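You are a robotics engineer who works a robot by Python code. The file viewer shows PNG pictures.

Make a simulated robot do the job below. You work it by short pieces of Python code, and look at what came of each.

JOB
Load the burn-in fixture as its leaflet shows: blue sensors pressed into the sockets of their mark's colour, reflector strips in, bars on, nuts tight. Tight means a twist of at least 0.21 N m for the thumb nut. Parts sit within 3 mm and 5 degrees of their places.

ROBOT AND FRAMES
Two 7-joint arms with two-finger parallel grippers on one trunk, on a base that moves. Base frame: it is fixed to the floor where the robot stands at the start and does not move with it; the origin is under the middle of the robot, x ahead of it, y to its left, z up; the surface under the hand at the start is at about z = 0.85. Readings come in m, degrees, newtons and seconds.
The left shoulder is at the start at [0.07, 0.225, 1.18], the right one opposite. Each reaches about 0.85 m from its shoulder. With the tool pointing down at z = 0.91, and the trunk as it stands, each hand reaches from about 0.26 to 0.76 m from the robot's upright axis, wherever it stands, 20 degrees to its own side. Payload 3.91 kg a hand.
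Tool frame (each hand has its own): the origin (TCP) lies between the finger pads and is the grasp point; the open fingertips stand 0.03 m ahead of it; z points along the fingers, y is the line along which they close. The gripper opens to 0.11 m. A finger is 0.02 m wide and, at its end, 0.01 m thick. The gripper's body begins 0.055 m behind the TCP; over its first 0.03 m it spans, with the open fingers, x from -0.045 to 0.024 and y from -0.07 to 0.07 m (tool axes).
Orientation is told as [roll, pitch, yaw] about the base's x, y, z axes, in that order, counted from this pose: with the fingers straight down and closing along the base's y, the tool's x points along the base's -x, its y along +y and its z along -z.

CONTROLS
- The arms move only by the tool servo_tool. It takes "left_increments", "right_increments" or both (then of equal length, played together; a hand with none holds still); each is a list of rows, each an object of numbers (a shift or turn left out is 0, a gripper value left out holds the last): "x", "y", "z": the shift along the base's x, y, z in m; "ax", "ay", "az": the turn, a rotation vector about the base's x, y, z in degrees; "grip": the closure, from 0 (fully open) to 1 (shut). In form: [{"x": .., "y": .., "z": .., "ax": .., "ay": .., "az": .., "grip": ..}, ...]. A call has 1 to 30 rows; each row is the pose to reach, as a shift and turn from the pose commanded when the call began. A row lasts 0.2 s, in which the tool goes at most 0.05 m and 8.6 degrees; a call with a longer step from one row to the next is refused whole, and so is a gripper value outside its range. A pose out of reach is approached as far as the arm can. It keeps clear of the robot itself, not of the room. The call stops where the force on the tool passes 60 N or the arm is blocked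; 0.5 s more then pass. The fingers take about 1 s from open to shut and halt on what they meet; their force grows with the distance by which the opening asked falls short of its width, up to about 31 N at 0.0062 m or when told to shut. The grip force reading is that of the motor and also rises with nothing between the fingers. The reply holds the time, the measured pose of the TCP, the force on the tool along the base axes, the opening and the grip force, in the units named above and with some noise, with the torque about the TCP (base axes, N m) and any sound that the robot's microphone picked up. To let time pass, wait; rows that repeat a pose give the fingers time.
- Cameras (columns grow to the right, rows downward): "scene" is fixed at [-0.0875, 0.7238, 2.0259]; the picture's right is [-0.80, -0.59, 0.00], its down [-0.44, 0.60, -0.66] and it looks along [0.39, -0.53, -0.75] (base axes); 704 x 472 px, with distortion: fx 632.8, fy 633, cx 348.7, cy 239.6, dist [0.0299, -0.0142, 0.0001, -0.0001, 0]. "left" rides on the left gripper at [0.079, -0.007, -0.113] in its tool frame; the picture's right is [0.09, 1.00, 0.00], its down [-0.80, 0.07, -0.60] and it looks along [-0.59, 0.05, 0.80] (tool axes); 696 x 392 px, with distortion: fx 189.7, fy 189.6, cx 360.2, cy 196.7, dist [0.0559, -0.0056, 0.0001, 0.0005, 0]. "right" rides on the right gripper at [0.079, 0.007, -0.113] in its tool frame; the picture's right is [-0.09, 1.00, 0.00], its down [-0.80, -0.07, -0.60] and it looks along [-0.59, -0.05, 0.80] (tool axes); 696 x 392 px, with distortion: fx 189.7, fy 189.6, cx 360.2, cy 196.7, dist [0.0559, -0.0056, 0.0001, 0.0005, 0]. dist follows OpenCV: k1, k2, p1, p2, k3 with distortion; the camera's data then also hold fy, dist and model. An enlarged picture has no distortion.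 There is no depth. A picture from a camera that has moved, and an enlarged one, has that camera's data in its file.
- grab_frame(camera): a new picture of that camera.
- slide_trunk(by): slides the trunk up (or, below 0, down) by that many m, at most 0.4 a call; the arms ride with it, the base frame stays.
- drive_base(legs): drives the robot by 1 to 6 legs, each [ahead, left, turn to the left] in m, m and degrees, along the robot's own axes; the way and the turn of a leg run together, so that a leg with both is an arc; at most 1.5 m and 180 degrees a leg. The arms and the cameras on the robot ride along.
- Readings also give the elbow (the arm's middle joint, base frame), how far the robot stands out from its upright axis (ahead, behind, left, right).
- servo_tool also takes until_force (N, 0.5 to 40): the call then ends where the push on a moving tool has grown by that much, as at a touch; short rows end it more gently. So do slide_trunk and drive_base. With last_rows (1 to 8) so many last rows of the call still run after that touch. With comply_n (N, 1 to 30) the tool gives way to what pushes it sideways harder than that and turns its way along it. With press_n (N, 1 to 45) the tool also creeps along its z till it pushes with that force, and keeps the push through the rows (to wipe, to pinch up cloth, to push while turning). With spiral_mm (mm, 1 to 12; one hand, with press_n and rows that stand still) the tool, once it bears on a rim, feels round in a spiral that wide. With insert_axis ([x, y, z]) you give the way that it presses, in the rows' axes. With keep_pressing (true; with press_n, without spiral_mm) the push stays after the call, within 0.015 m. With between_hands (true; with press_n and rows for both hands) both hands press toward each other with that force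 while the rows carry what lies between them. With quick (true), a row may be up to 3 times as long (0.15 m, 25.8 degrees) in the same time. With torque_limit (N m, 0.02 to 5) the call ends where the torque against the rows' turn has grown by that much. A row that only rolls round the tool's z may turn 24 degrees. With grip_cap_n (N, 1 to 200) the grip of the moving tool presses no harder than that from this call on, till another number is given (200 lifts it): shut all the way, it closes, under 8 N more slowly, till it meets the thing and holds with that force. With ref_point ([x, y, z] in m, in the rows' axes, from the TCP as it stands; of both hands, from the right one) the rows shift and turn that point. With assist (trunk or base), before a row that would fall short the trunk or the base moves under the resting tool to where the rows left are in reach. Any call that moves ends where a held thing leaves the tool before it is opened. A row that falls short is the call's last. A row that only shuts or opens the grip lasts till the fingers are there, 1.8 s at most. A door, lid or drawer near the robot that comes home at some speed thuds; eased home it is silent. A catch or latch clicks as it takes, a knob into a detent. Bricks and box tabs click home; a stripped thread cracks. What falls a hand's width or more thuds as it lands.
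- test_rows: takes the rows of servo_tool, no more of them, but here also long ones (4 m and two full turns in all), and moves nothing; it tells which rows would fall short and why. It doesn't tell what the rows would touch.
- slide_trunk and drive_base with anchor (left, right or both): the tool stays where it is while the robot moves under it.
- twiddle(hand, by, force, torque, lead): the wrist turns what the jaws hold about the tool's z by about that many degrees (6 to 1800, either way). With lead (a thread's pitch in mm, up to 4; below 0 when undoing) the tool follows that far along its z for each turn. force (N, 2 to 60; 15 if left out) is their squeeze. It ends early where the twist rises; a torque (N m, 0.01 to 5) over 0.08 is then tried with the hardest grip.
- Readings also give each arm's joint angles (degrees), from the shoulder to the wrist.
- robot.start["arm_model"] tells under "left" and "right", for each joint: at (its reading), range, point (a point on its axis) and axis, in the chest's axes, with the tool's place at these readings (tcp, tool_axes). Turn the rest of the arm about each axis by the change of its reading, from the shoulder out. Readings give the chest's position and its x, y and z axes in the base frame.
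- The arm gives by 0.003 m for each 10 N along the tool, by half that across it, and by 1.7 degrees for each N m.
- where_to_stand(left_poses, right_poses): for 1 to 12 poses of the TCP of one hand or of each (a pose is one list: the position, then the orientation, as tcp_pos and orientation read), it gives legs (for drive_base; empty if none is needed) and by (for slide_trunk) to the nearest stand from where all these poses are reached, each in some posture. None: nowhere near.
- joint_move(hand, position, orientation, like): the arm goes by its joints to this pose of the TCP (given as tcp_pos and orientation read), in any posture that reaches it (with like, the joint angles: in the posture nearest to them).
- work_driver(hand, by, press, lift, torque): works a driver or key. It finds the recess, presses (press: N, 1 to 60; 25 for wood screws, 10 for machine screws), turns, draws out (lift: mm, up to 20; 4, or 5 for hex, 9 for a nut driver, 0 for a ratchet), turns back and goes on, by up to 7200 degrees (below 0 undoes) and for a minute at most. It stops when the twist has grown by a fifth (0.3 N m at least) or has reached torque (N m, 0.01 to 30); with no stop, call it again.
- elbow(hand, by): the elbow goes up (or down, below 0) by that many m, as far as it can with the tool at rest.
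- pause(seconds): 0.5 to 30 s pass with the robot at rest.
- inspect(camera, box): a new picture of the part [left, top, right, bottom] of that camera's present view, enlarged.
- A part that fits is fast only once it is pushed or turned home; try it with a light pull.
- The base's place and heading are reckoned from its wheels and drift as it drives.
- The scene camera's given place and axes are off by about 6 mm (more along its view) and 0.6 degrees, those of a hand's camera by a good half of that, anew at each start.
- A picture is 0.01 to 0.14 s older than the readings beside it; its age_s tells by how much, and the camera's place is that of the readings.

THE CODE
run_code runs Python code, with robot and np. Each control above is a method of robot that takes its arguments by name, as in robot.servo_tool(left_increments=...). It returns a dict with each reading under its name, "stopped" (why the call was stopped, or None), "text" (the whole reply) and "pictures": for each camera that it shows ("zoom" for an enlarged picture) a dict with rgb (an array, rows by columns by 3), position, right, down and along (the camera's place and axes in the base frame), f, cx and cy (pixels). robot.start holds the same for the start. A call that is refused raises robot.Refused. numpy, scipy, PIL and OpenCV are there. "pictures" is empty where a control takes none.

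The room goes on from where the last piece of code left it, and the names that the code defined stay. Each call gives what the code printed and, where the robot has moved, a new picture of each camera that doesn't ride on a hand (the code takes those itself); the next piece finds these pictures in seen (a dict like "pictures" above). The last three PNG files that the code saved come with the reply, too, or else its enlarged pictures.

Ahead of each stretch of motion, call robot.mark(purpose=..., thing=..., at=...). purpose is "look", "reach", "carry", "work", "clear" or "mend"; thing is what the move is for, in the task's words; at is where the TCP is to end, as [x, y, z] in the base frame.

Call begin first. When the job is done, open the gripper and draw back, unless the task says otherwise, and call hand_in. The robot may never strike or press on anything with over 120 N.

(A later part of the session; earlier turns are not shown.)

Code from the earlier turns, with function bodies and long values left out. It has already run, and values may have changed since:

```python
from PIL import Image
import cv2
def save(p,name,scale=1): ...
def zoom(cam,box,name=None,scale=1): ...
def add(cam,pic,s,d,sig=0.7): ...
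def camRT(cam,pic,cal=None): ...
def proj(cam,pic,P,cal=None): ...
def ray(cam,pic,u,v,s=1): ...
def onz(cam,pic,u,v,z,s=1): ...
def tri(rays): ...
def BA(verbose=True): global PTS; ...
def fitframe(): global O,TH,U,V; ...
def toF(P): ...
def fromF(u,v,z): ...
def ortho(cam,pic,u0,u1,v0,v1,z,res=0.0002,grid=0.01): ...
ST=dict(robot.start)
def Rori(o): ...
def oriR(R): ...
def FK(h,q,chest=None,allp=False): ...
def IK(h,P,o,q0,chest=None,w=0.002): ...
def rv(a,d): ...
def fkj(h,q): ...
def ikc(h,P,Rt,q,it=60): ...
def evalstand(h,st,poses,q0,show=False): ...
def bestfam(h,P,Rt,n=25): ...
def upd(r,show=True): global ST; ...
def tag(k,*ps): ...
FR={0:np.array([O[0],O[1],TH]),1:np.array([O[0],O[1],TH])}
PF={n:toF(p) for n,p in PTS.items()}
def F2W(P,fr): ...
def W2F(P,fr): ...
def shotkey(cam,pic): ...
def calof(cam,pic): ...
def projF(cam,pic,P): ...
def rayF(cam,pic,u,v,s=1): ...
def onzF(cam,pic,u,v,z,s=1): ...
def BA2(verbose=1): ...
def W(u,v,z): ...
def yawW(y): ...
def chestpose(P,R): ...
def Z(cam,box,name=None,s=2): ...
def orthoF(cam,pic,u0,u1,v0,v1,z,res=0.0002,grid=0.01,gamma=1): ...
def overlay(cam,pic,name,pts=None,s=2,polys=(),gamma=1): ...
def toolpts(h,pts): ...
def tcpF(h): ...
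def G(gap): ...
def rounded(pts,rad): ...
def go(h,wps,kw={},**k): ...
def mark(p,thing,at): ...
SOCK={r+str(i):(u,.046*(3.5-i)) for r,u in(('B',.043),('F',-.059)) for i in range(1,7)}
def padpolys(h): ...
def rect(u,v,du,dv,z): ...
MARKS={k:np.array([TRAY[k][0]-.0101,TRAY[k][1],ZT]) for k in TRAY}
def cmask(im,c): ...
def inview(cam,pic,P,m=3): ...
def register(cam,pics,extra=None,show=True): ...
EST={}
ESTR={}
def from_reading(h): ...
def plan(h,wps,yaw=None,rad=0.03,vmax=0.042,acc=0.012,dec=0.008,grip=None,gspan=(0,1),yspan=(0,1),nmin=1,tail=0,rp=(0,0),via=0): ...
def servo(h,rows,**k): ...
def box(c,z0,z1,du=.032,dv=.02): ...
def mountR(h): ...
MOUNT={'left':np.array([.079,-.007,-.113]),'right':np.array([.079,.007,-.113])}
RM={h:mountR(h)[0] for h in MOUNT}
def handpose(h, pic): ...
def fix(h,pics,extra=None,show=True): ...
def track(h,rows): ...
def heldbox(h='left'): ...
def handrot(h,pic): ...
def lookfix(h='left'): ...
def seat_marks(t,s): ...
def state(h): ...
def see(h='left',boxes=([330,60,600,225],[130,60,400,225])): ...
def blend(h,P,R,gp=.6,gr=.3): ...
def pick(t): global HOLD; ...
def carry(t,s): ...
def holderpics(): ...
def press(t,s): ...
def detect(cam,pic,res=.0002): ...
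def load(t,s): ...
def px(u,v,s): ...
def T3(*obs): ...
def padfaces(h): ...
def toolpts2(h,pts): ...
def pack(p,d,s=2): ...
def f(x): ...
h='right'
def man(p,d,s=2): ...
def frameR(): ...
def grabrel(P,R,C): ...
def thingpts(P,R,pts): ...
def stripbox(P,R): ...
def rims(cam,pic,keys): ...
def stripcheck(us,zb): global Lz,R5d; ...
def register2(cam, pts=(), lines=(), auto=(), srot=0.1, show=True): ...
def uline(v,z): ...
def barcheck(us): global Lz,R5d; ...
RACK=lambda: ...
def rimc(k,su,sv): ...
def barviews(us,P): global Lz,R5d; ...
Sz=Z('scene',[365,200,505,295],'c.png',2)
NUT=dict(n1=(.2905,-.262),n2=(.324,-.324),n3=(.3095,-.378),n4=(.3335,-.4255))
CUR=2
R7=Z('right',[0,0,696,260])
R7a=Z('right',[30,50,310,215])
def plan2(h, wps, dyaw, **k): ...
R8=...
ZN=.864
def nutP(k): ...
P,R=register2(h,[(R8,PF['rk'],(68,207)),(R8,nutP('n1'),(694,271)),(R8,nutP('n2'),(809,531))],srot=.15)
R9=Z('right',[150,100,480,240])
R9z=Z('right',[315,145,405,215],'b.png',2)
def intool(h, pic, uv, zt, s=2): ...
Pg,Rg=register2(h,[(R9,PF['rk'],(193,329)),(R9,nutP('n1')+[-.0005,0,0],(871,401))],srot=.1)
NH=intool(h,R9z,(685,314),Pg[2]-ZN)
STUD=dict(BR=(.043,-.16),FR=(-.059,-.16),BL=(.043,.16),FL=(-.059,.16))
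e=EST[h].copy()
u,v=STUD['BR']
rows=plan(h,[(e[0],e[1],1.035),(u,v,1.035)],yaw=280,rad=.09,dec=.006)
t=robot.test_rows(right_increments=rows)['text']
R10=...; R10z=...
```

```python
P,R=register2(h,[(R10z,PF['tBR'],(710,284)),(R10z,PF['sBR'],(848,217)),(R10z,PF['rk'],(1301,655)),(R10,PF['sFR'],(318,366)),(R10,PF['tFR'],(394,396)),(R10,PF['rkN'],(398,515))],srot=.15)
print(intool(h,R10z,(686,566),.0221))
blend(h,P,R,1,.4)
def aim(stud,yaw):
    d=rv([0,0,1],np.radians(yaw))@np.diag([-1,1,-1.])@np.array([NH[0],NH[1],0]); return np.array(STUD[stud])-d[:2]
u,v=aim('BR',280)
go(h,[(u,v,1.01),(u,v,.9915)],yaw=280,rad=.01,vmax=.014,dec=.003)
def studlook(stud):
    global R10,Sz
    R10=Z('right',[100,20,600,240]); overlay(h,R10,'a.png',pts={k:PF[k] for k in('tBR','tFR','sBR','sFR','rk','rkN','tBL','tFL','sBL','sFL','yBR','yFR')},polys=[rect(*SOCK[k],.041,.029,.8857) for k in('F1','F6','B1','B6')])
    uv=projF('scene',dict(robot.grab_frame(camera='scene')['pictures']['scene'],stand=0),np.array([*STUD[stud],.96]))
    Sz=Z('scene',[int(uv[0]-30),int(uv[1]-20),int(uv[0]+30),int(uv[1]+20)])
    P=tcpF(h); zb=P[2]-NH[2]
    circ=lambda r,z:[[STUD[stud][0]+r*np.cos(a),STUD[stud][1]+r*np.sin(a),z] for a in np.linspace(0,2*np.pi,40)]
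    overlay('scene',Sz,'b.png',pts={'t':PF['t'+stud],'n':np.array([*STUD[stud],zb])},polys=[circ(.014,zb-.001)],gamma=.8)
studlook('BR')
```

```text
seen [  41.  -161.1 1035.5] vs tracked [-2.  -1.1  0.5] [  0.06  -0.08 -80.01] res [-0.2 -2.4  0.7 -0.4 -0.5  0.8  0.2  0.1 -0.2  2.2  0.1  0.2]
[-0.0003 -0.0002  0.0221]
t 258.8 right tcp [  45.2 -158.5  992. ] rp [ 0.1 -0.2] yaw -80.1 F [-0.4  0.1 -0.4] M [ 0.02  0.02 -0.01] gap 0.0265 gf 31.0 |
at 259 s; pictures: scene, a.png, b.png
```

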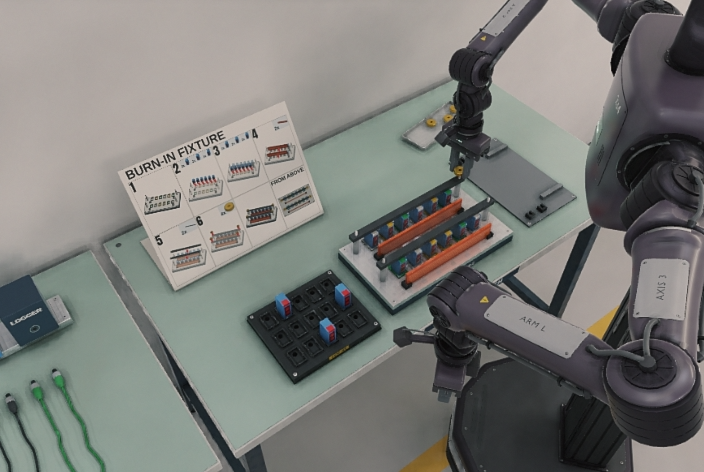

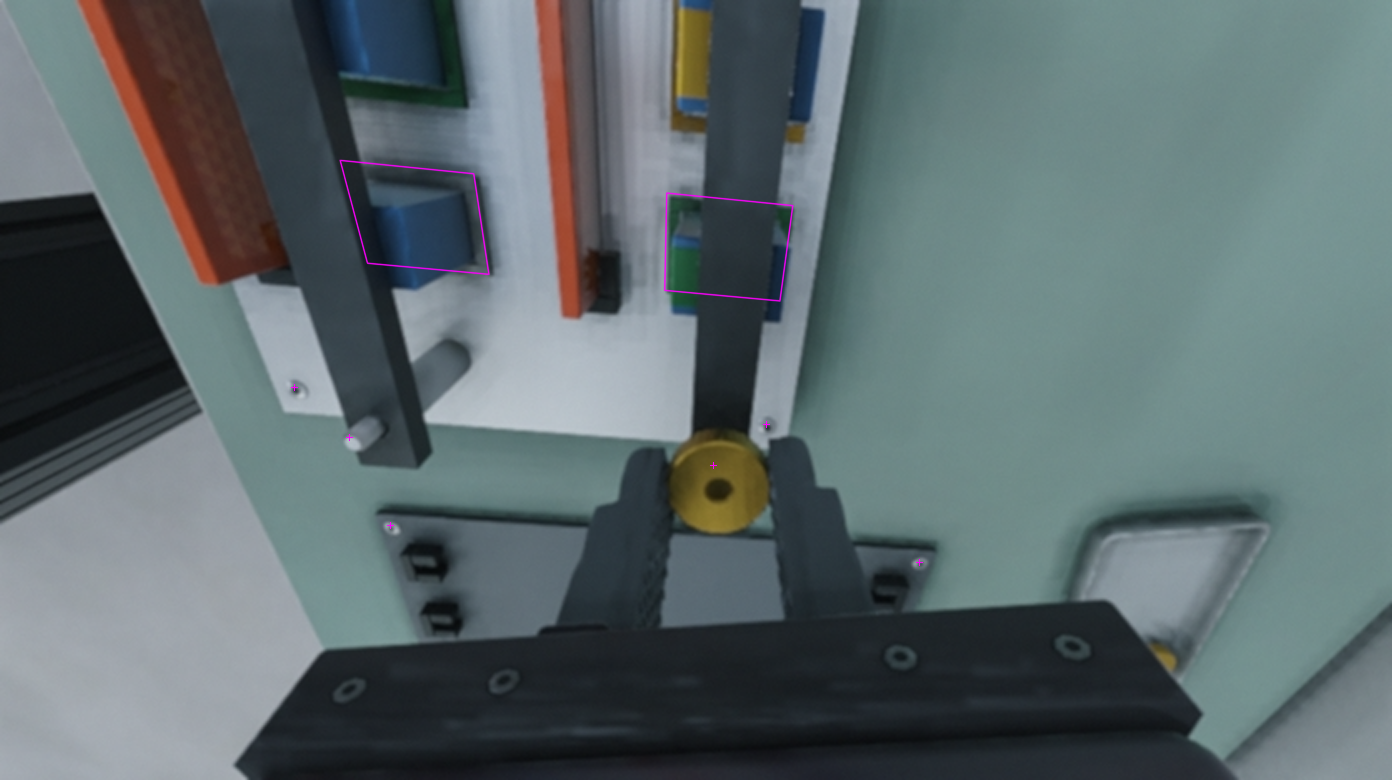

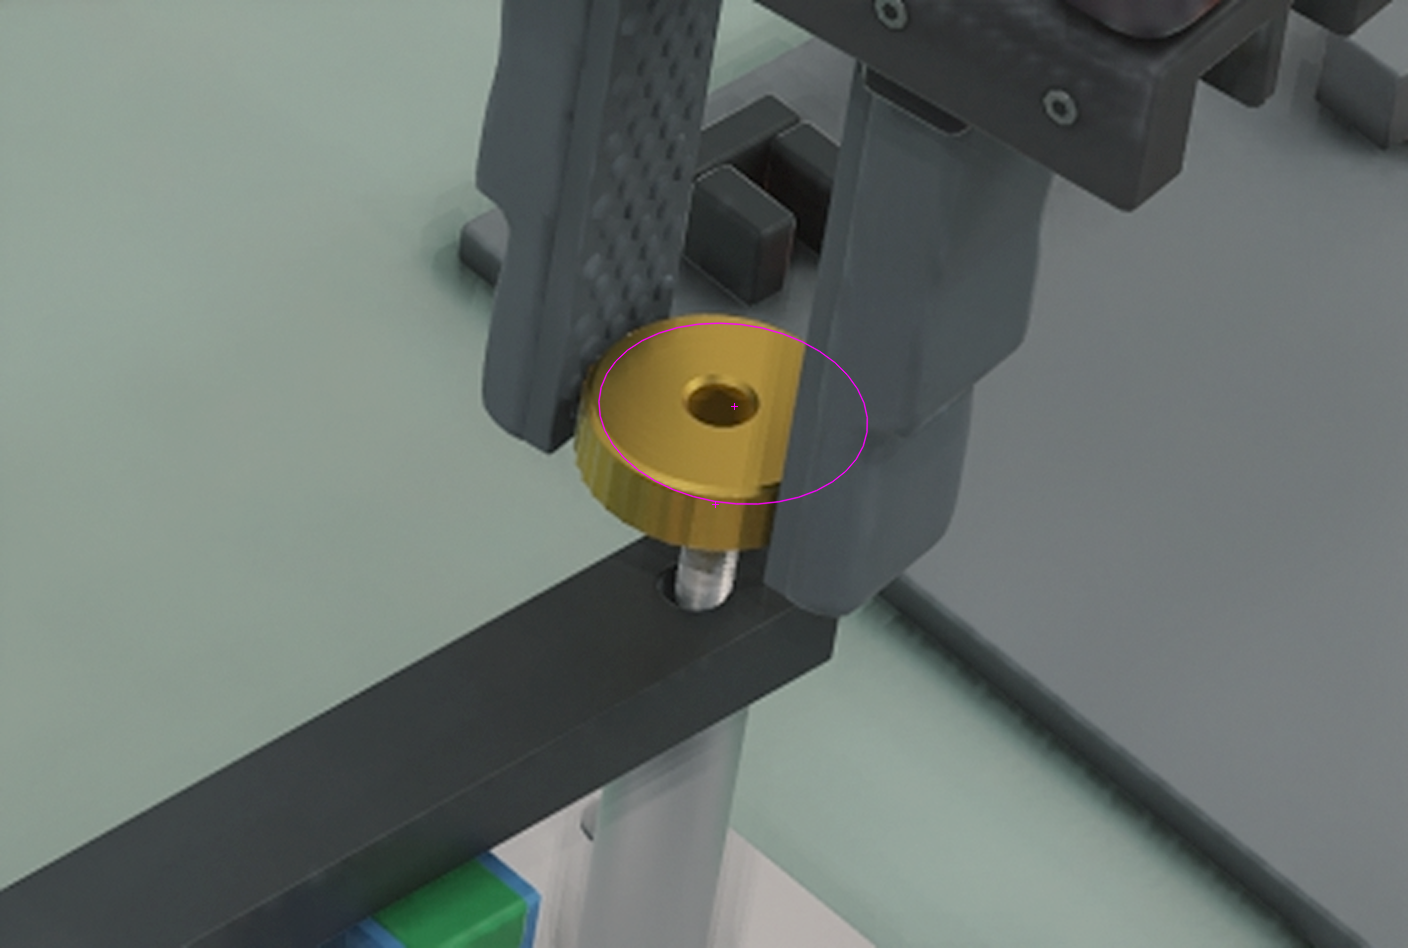

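```python
def screws(cam,keys,show=False):
    # enlarged views of landmark screws; the hex hole's centre is found in a rectified patch
    out=[]; full=dict(robot.grab_frame(camera=cam)['pictures'][cam],stand=CUR); tiles=[]
    for k in keys:
        Pk=PF[k]; uv=projF(cam,full,Pk)
        if not(12<uv[0]<684 and 8<uv[1]<380): continue
        p=Z(cam,[int(np.clip(uv[0]-55,0,585)),int(np.clip(uv[1]-31,0,329)),int(np.clip(uv[0]-55,0,585))+110,int(np.clip(uv[1]-31,0,329))+62])
        res=.0001; im=orthoF(cam,p,Pk[0]-.008,Pk[0]+.008,Pk[1]-.008,Pk[1]+.008,Pk[2],res,0); g=im.astype(np.float32).mean(2)
        yy,xx=np.mgrid[-30:31,-30:31]; T=cv2.GaussianBlur((np.hypot(xx,yy)>15).astype(np.float32),(0,0),4); M=(np.hypot(xx,yy)<=30)
        T=(T-T[M].mean())*M; c=cv2.filter2D(g,-1,T)[30:-30,30:-30]; j=np.unravel_index(c.argmax(),c.shape); y,x=j[0]+30,j[1]+30
        pa=g[y-30:y+31,x-30:x+31]; cc=np.corrcoef(pa[M],T[M])[0,1]
        ok=cc>.6 and g[y-30:y+31,x-30:x+31][M&(T>0)].mean()>110
        if ok: out.append((p,Pk,(projF(cam,p,[Pk[0]+.008-y*res,Pk[1]+.008-x*res,Pk[2]])+.5)*2-.5))
        im=im.copy(); cv2.drawMarker(im,(int(x),int(y)),(255,0,255) if ok else (0,0,0),0,9,1); cv2.putText(im,'%s %.2f'%(k,cc),(2,12),0,.4,(255,0,0),1); tiles.append(im[:160,:160])
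    if show: Image.fromarray(np.hstack(tiles)).save('c.png')
    return out
pts=screws(h,['sBR','sFR','rk','rkN'],True); print(len(pts))
P,R=register2(h,pts,srot=.12)
nut=W2F(W(*P)+R@NH,FR[CUR]); print('nut by hand camera',nut)
print('scene: nut',onzF('scene',Sz,721,401,nut[2],2),'stud at bar',onzF('scene',Sz,705,590,.9445,2))
```

```text
4
seen [  44.2 -158.7  991. ] vs tracked [ 1.   1.  -0.5] [  0.02  -0.15 -80.13] res [ 0.2 -0.6  0.3  0.2 -0.3  1.  -0.6 -0.4]
nut by hand camera [ 0.044  -0.159   0.9689]
scene: nut [ 0.045  -0.1602  0.9689] stud at bar [ 0.0421 -0.1595  0.9445]
at 259 s; pictures: c.png
```

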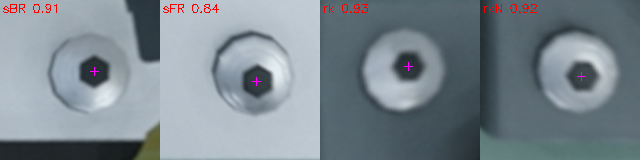

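```python
EST[h]=P.copy()
mark('work','screw the thumb nut onto the back right stud',(u,v,.977))
go(h,[(P[0]-.0011,P[1]-.0007,.9895),(P[0]-.0011,P[1]-.0007,.985)],rad=.0005,vmax=.002,kw=dict(until_force=3))
def where(keys=('sBR','sFR','rk','rkN','sBL','sFL','yBR','yFR')):
    pts=screws(h,keys); print('   screws',len(pts))
    if len(pts)<2: return None
    P,R=register2(h,pts,srot=.12); print('   nut',np.round(W2F(W(*P)+R@NH,FR[CUR])*1000,1)); return P,R
where(); studlook('BR')
```

```text
t 260.1 right tcp [  43.8 -160.5  985.4] rp [ 0.1 -0.2] yaw -80.1 F [-0.1  0.2 -0.7] M [ 0.    0.03 -0.01] gap 0.0265 gf 31.0 | 
   screws 4
seen [  43.1 -159.7  985.5] vs tracked [-0.  -0.4  0.5] [  0.04  -0.08 -80.17] res [ 0.1 -0.4  0.4  0.2 -0.   0.8 -0.7 -0.5]
   nut [  42.9 -160.1  963.4]
at 260 s; pictures: scene, a.png, b.png
```

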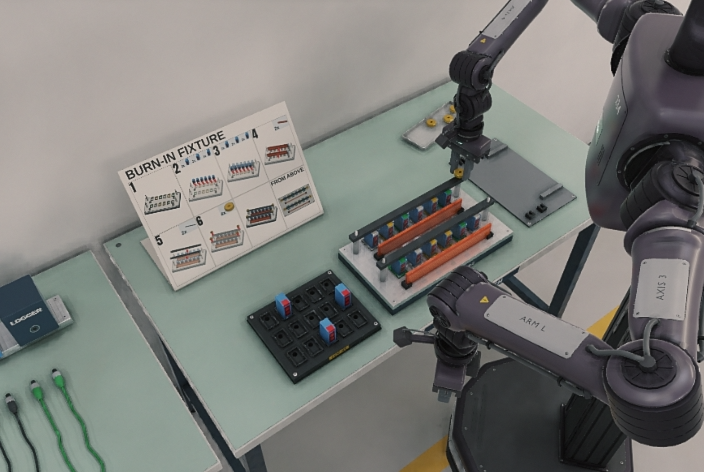

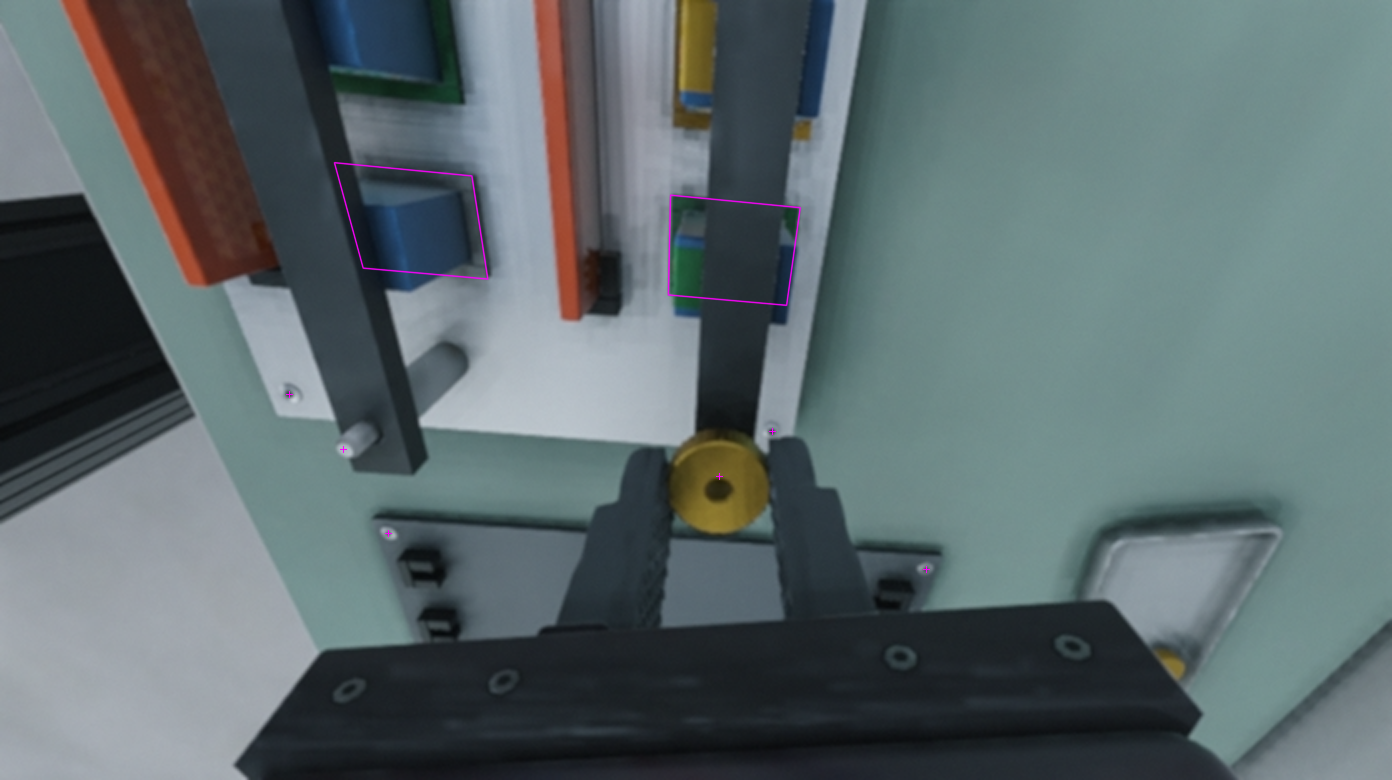

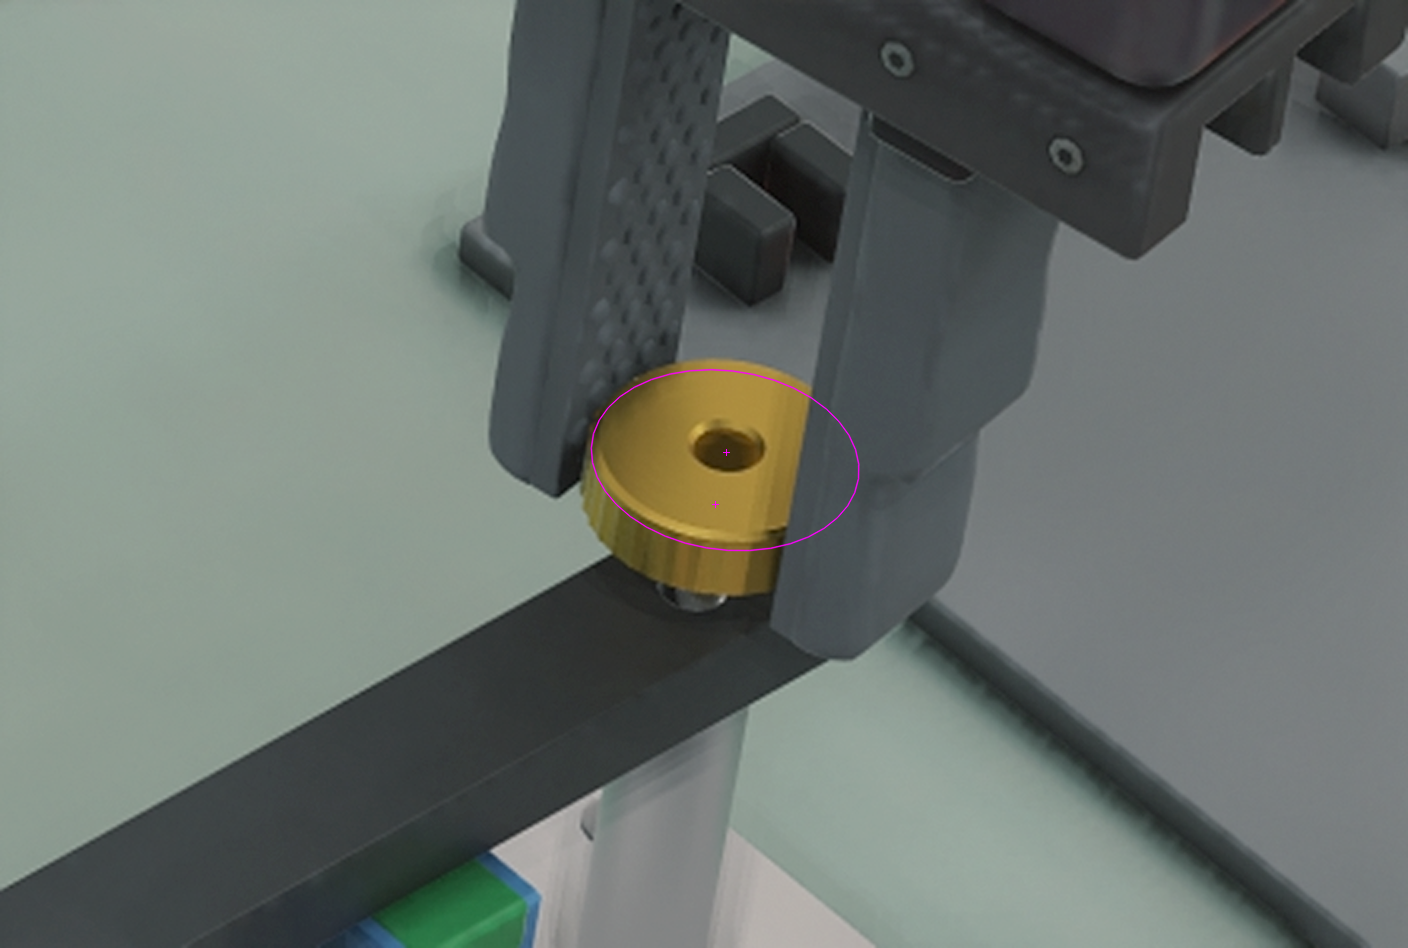

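```python
def rollrows(total,step=22,hold=2):
    n=int(np.ceil(abs(total)/step)); return [dict(az=0.0)]*hold+[dict(az=float(total*(i+1)/n)) for i in range(n)]
print(robot.test_rows(right_increments=rollrows(-240))['text'])
servo(h,rollrows(-240),press_n=4,torque_limit=.15); print(ST['right_joint angles'])
where(); studlook('BR')
```

```text
every row is in reach
t 263.4 right tcp [  43.8 -160.9  982.5] rp [ 0.1 -0.3] yaw 40.0 F [1.9 1.3 0.8] M [0.04 0.04 0.02] gap 0.0264 gf 31.2 | 
[64.2, 65.0, -91.5, 114.4, -70.6, -20.1, 136.5]
   screws 3
seen [  42.6 -159.9  983.3] vs tracked [-1.2  1.   0.8] [ 0.08 -0.15 39.97] res [ 0.2  0.9 -0.2 -1.3  0.  -0.1]
   nut [  42.9 -159.8  961.2]
at 263 s; pictures: scene, a.png, b.png
```

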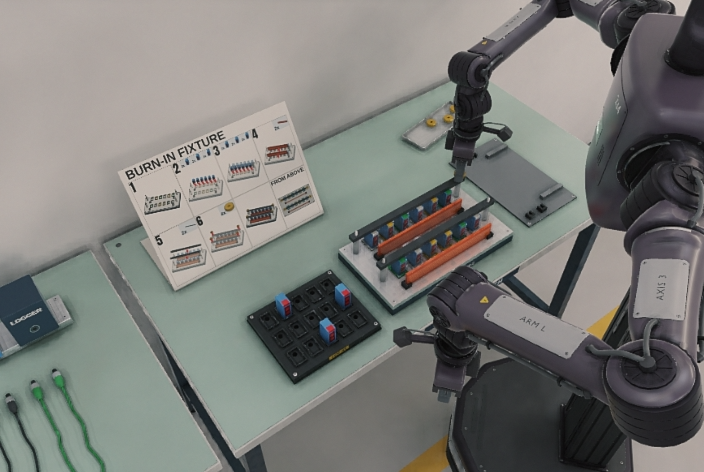

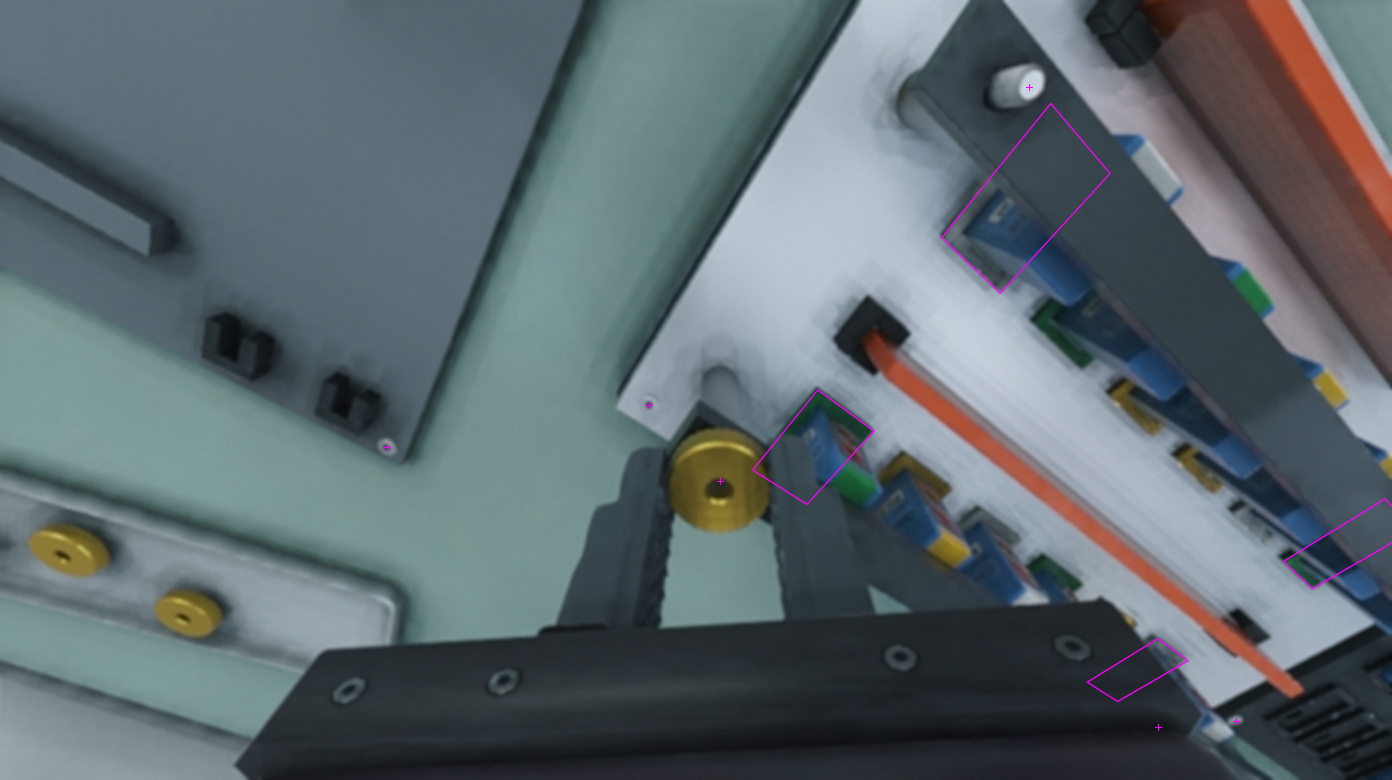

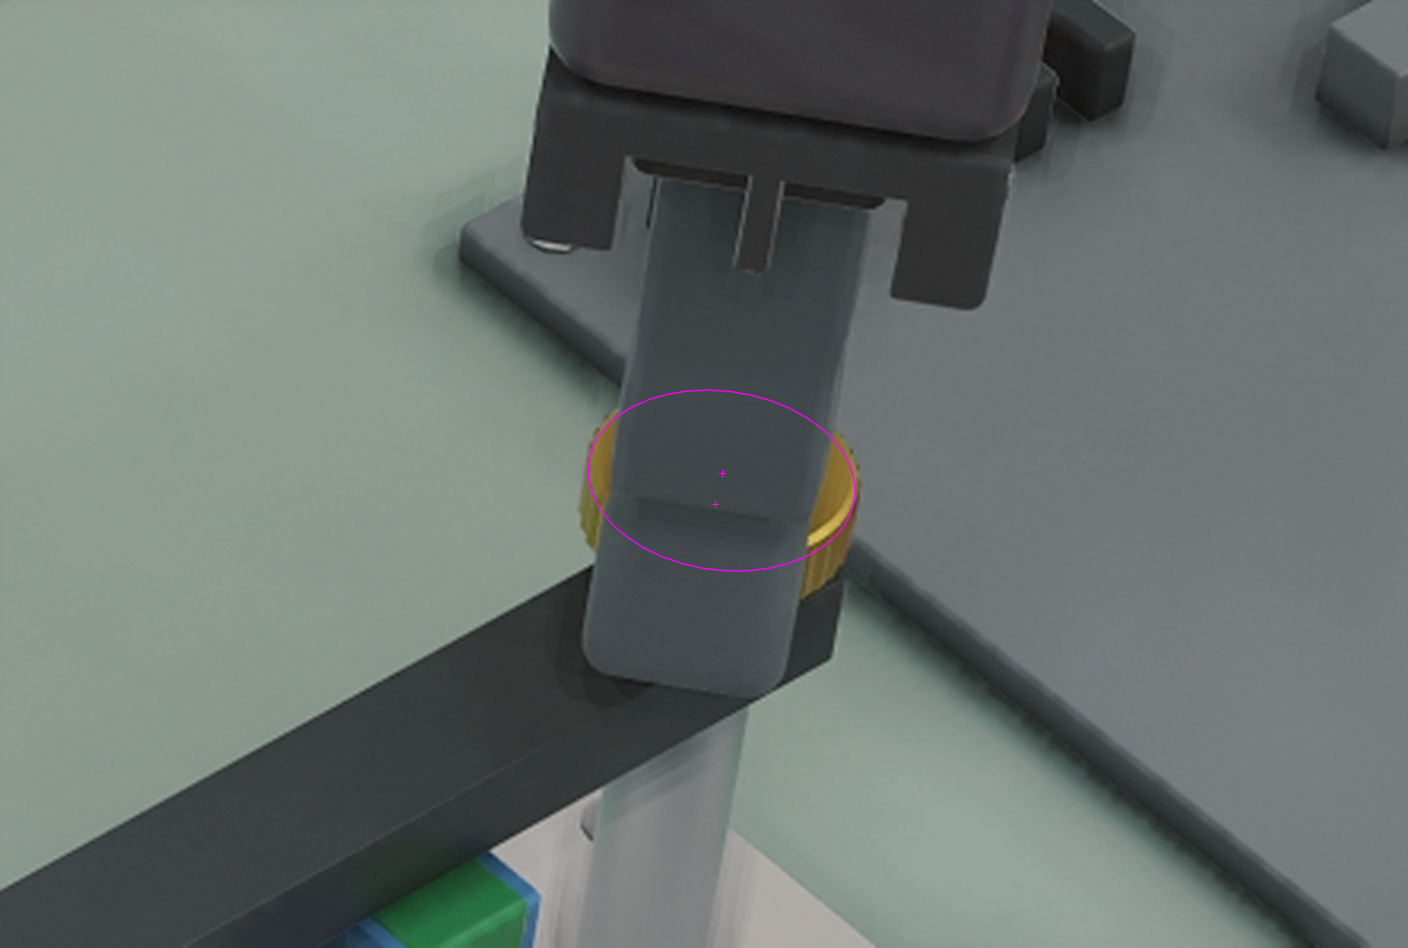

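```python
r=upd(robot.twiddle(hand='right',by=720,force=15,torque=.3,lead=1.0),False); print(state(h)); print(ST['right_joint angles'])
EST[h]=tcpF(h); ESTR[h]=Rori(ST['right_orientation'])
where(); studlook('BR'); R10z=Z('right',[315,145,405,215],'c.png',2)
```

```text
t 309.9 right tcp [  44.6 -159.5  981. ] rp [-0.1 -0.3] yaw 39.5 F [-0.9  0.5 -0.1] M [ 0.02 -0.02  0.01] gap 0.0420 gf 0.0 | fingers rolled: 720.0 strokes: 5
[33.4, 60.4, -53.9, 111.8, -83.8, -29.1, 132.2]
   screws 3
seen [  42.8 -159.4  982.3] vs tracked [-1.8  0.1  1.3] [-0.18 -0.14 39.47] res [ 0.1  1.  -0.1 -1.6  0.1 -0. ]
   nut [  43.2 -159.4  960.2]
at 310 s; pictures: scene, a.png, b.png, c.png
```

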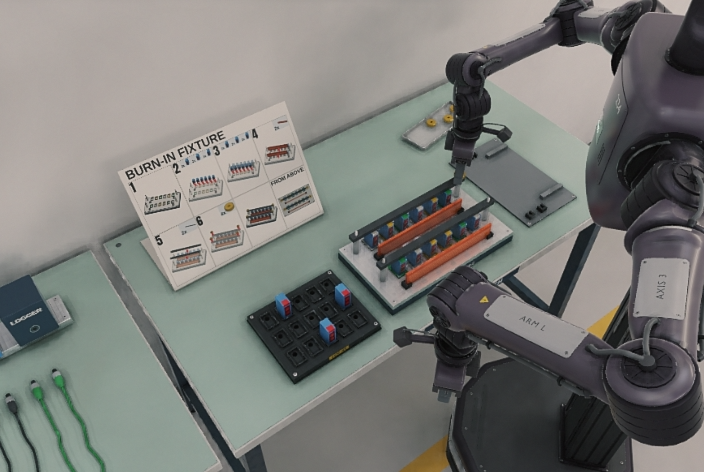

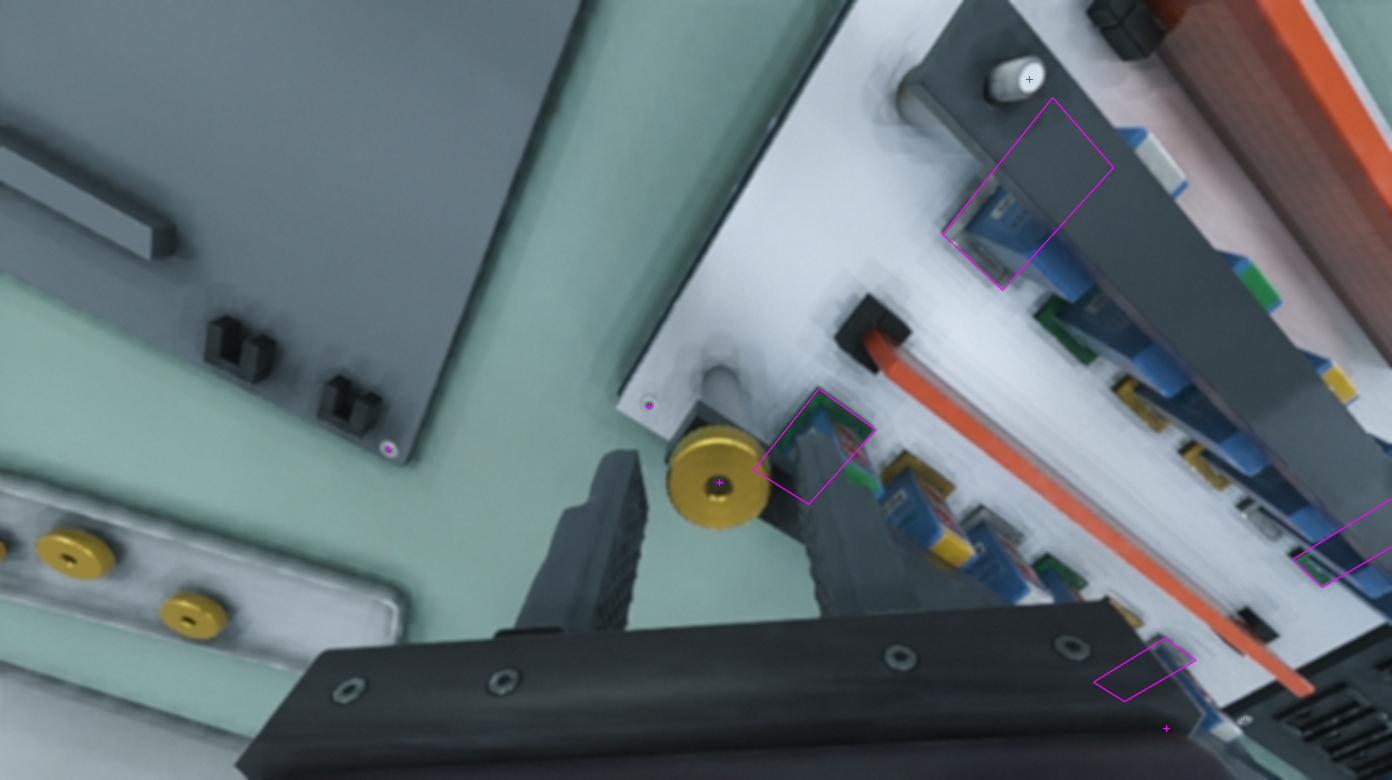

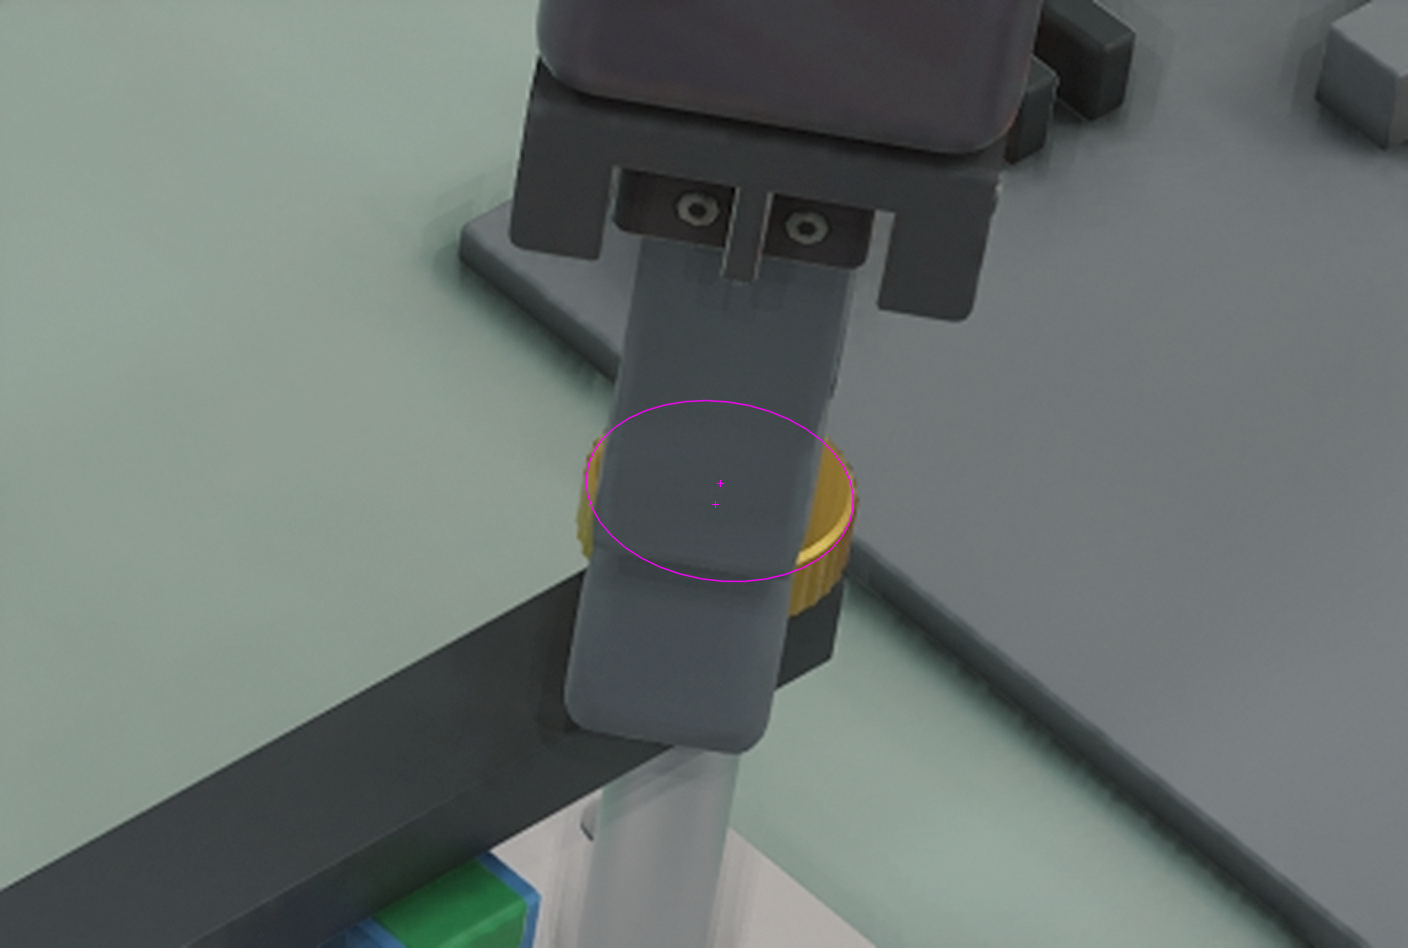

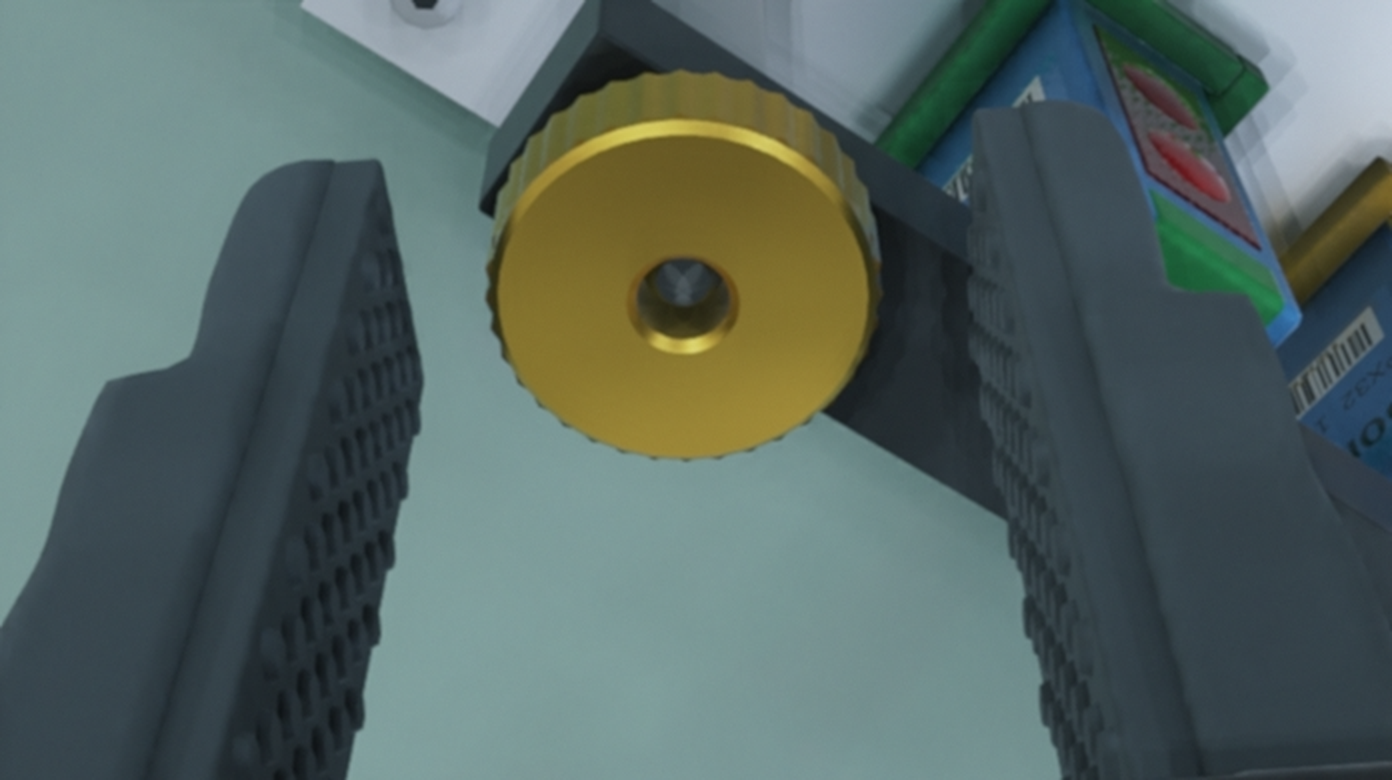

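```python
def ease(total,step=23.5):
    n=int(np.ceil(abs(total)/step))+1; w=np.ones(n); w[0]=w[-1]=.5; return list(np.cumsum(w)/w.sum()*total)
def stroke(back,fwd,dz=0,dxy=(0,0),opened=False,tl=.1):
    sh=dict(x=float(dxy[0]),y=float(dxy[1])); rows=[] if opened else [dict(grip=G(.036))]
    eb=ease(back); rows+=[dict(az=float(a),z=dz*a/back,x=sh['x']*a/back,y=sh['y']*a/back,grip=G(.036)) for a in eb]
    rows+=[dict(rows[-1],grip=1.0)]
    rows+=[dict(az=float(back-a),z=dz-a/360*.001,grip=1.0,**sh) for a in ease(fwd)]
    r=upd(robot.servo_tool(right_increments=rows,grip_cap_n=13,torque_limit=tl),False); print(state(h),ST['right_joint angles'])
    return r
r=stroke(280,280,dz=-.0008,opened=True)
where(); R10z=Z('right',[315,145,405,215],'c.png',1)
```

```text
t 316.9 right tcp [  44.1 -160.7  979.3] rp [ 0.1 -0.3] yaw 39.5 F [-0.9  0.1  0.4] M [ 0.05 -0.02  0.03] gap 0.0267 gf 11.3 |  [45.0, 63.4, -69.0, 112.7, -77.5, -25.3, 133.8]
   screws 3
seen [  42.2 -159.8  980.6] vs tracked [-2.4 -0.3 -0.4] [-0.04 -0.26 39.48] res [-0.1  1.2 -0.  -1.1  0.3 -0.3]
   nut [  42.6 -159.8  958.5]
at 317 s; pictures: scene, c.png
```

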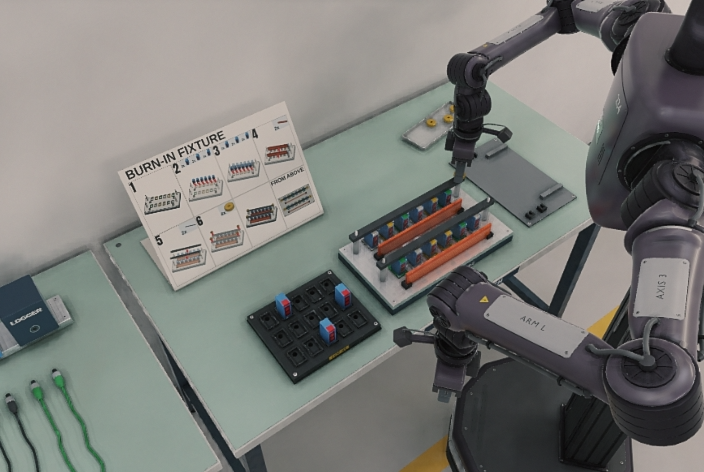

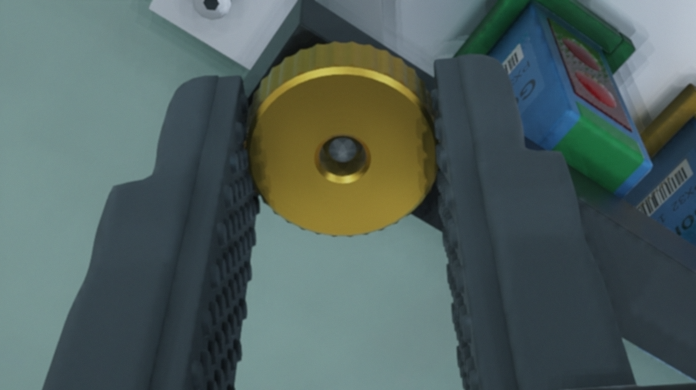

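```python
for i in range(6):
    r=stroke(280,280)
    if r['stopped'] or abs(ST['right_moment'][2])>.1 or abs(ST['right_force'][2])>6: break
where(); studlook('BR'); R10z=Z('right',[315,145,405,215],'c.png',1)
```

```text
t 324.1 right tcp [  43.5 -161.   978.7] rp [ 0.1 -0.3] yaw 92.1 F [ 0.3 -0.6  1.3] M [-0.04 -0.   -0.16] gap 0.0265 gf 11.0 | stopped in row 27 (right hand): the torque grew by the amount asked; the commanded pose is now the measured one [47.8, 63.8, -72.4, 112.7, -76.2, -24.1, 81.4]
   screws 3
seen [  42.9 -160.5  978.8] vs tracked [-1.7 -1.  -2.2] [ 0.1  -0.22 91.97] res [-0.1  2.  -0.2 -0.1  0.4 -1. ]
   nut [  43.  -160.2  956.7]
at 324 s; pictures: scene, a.png, b.png, c.png
```

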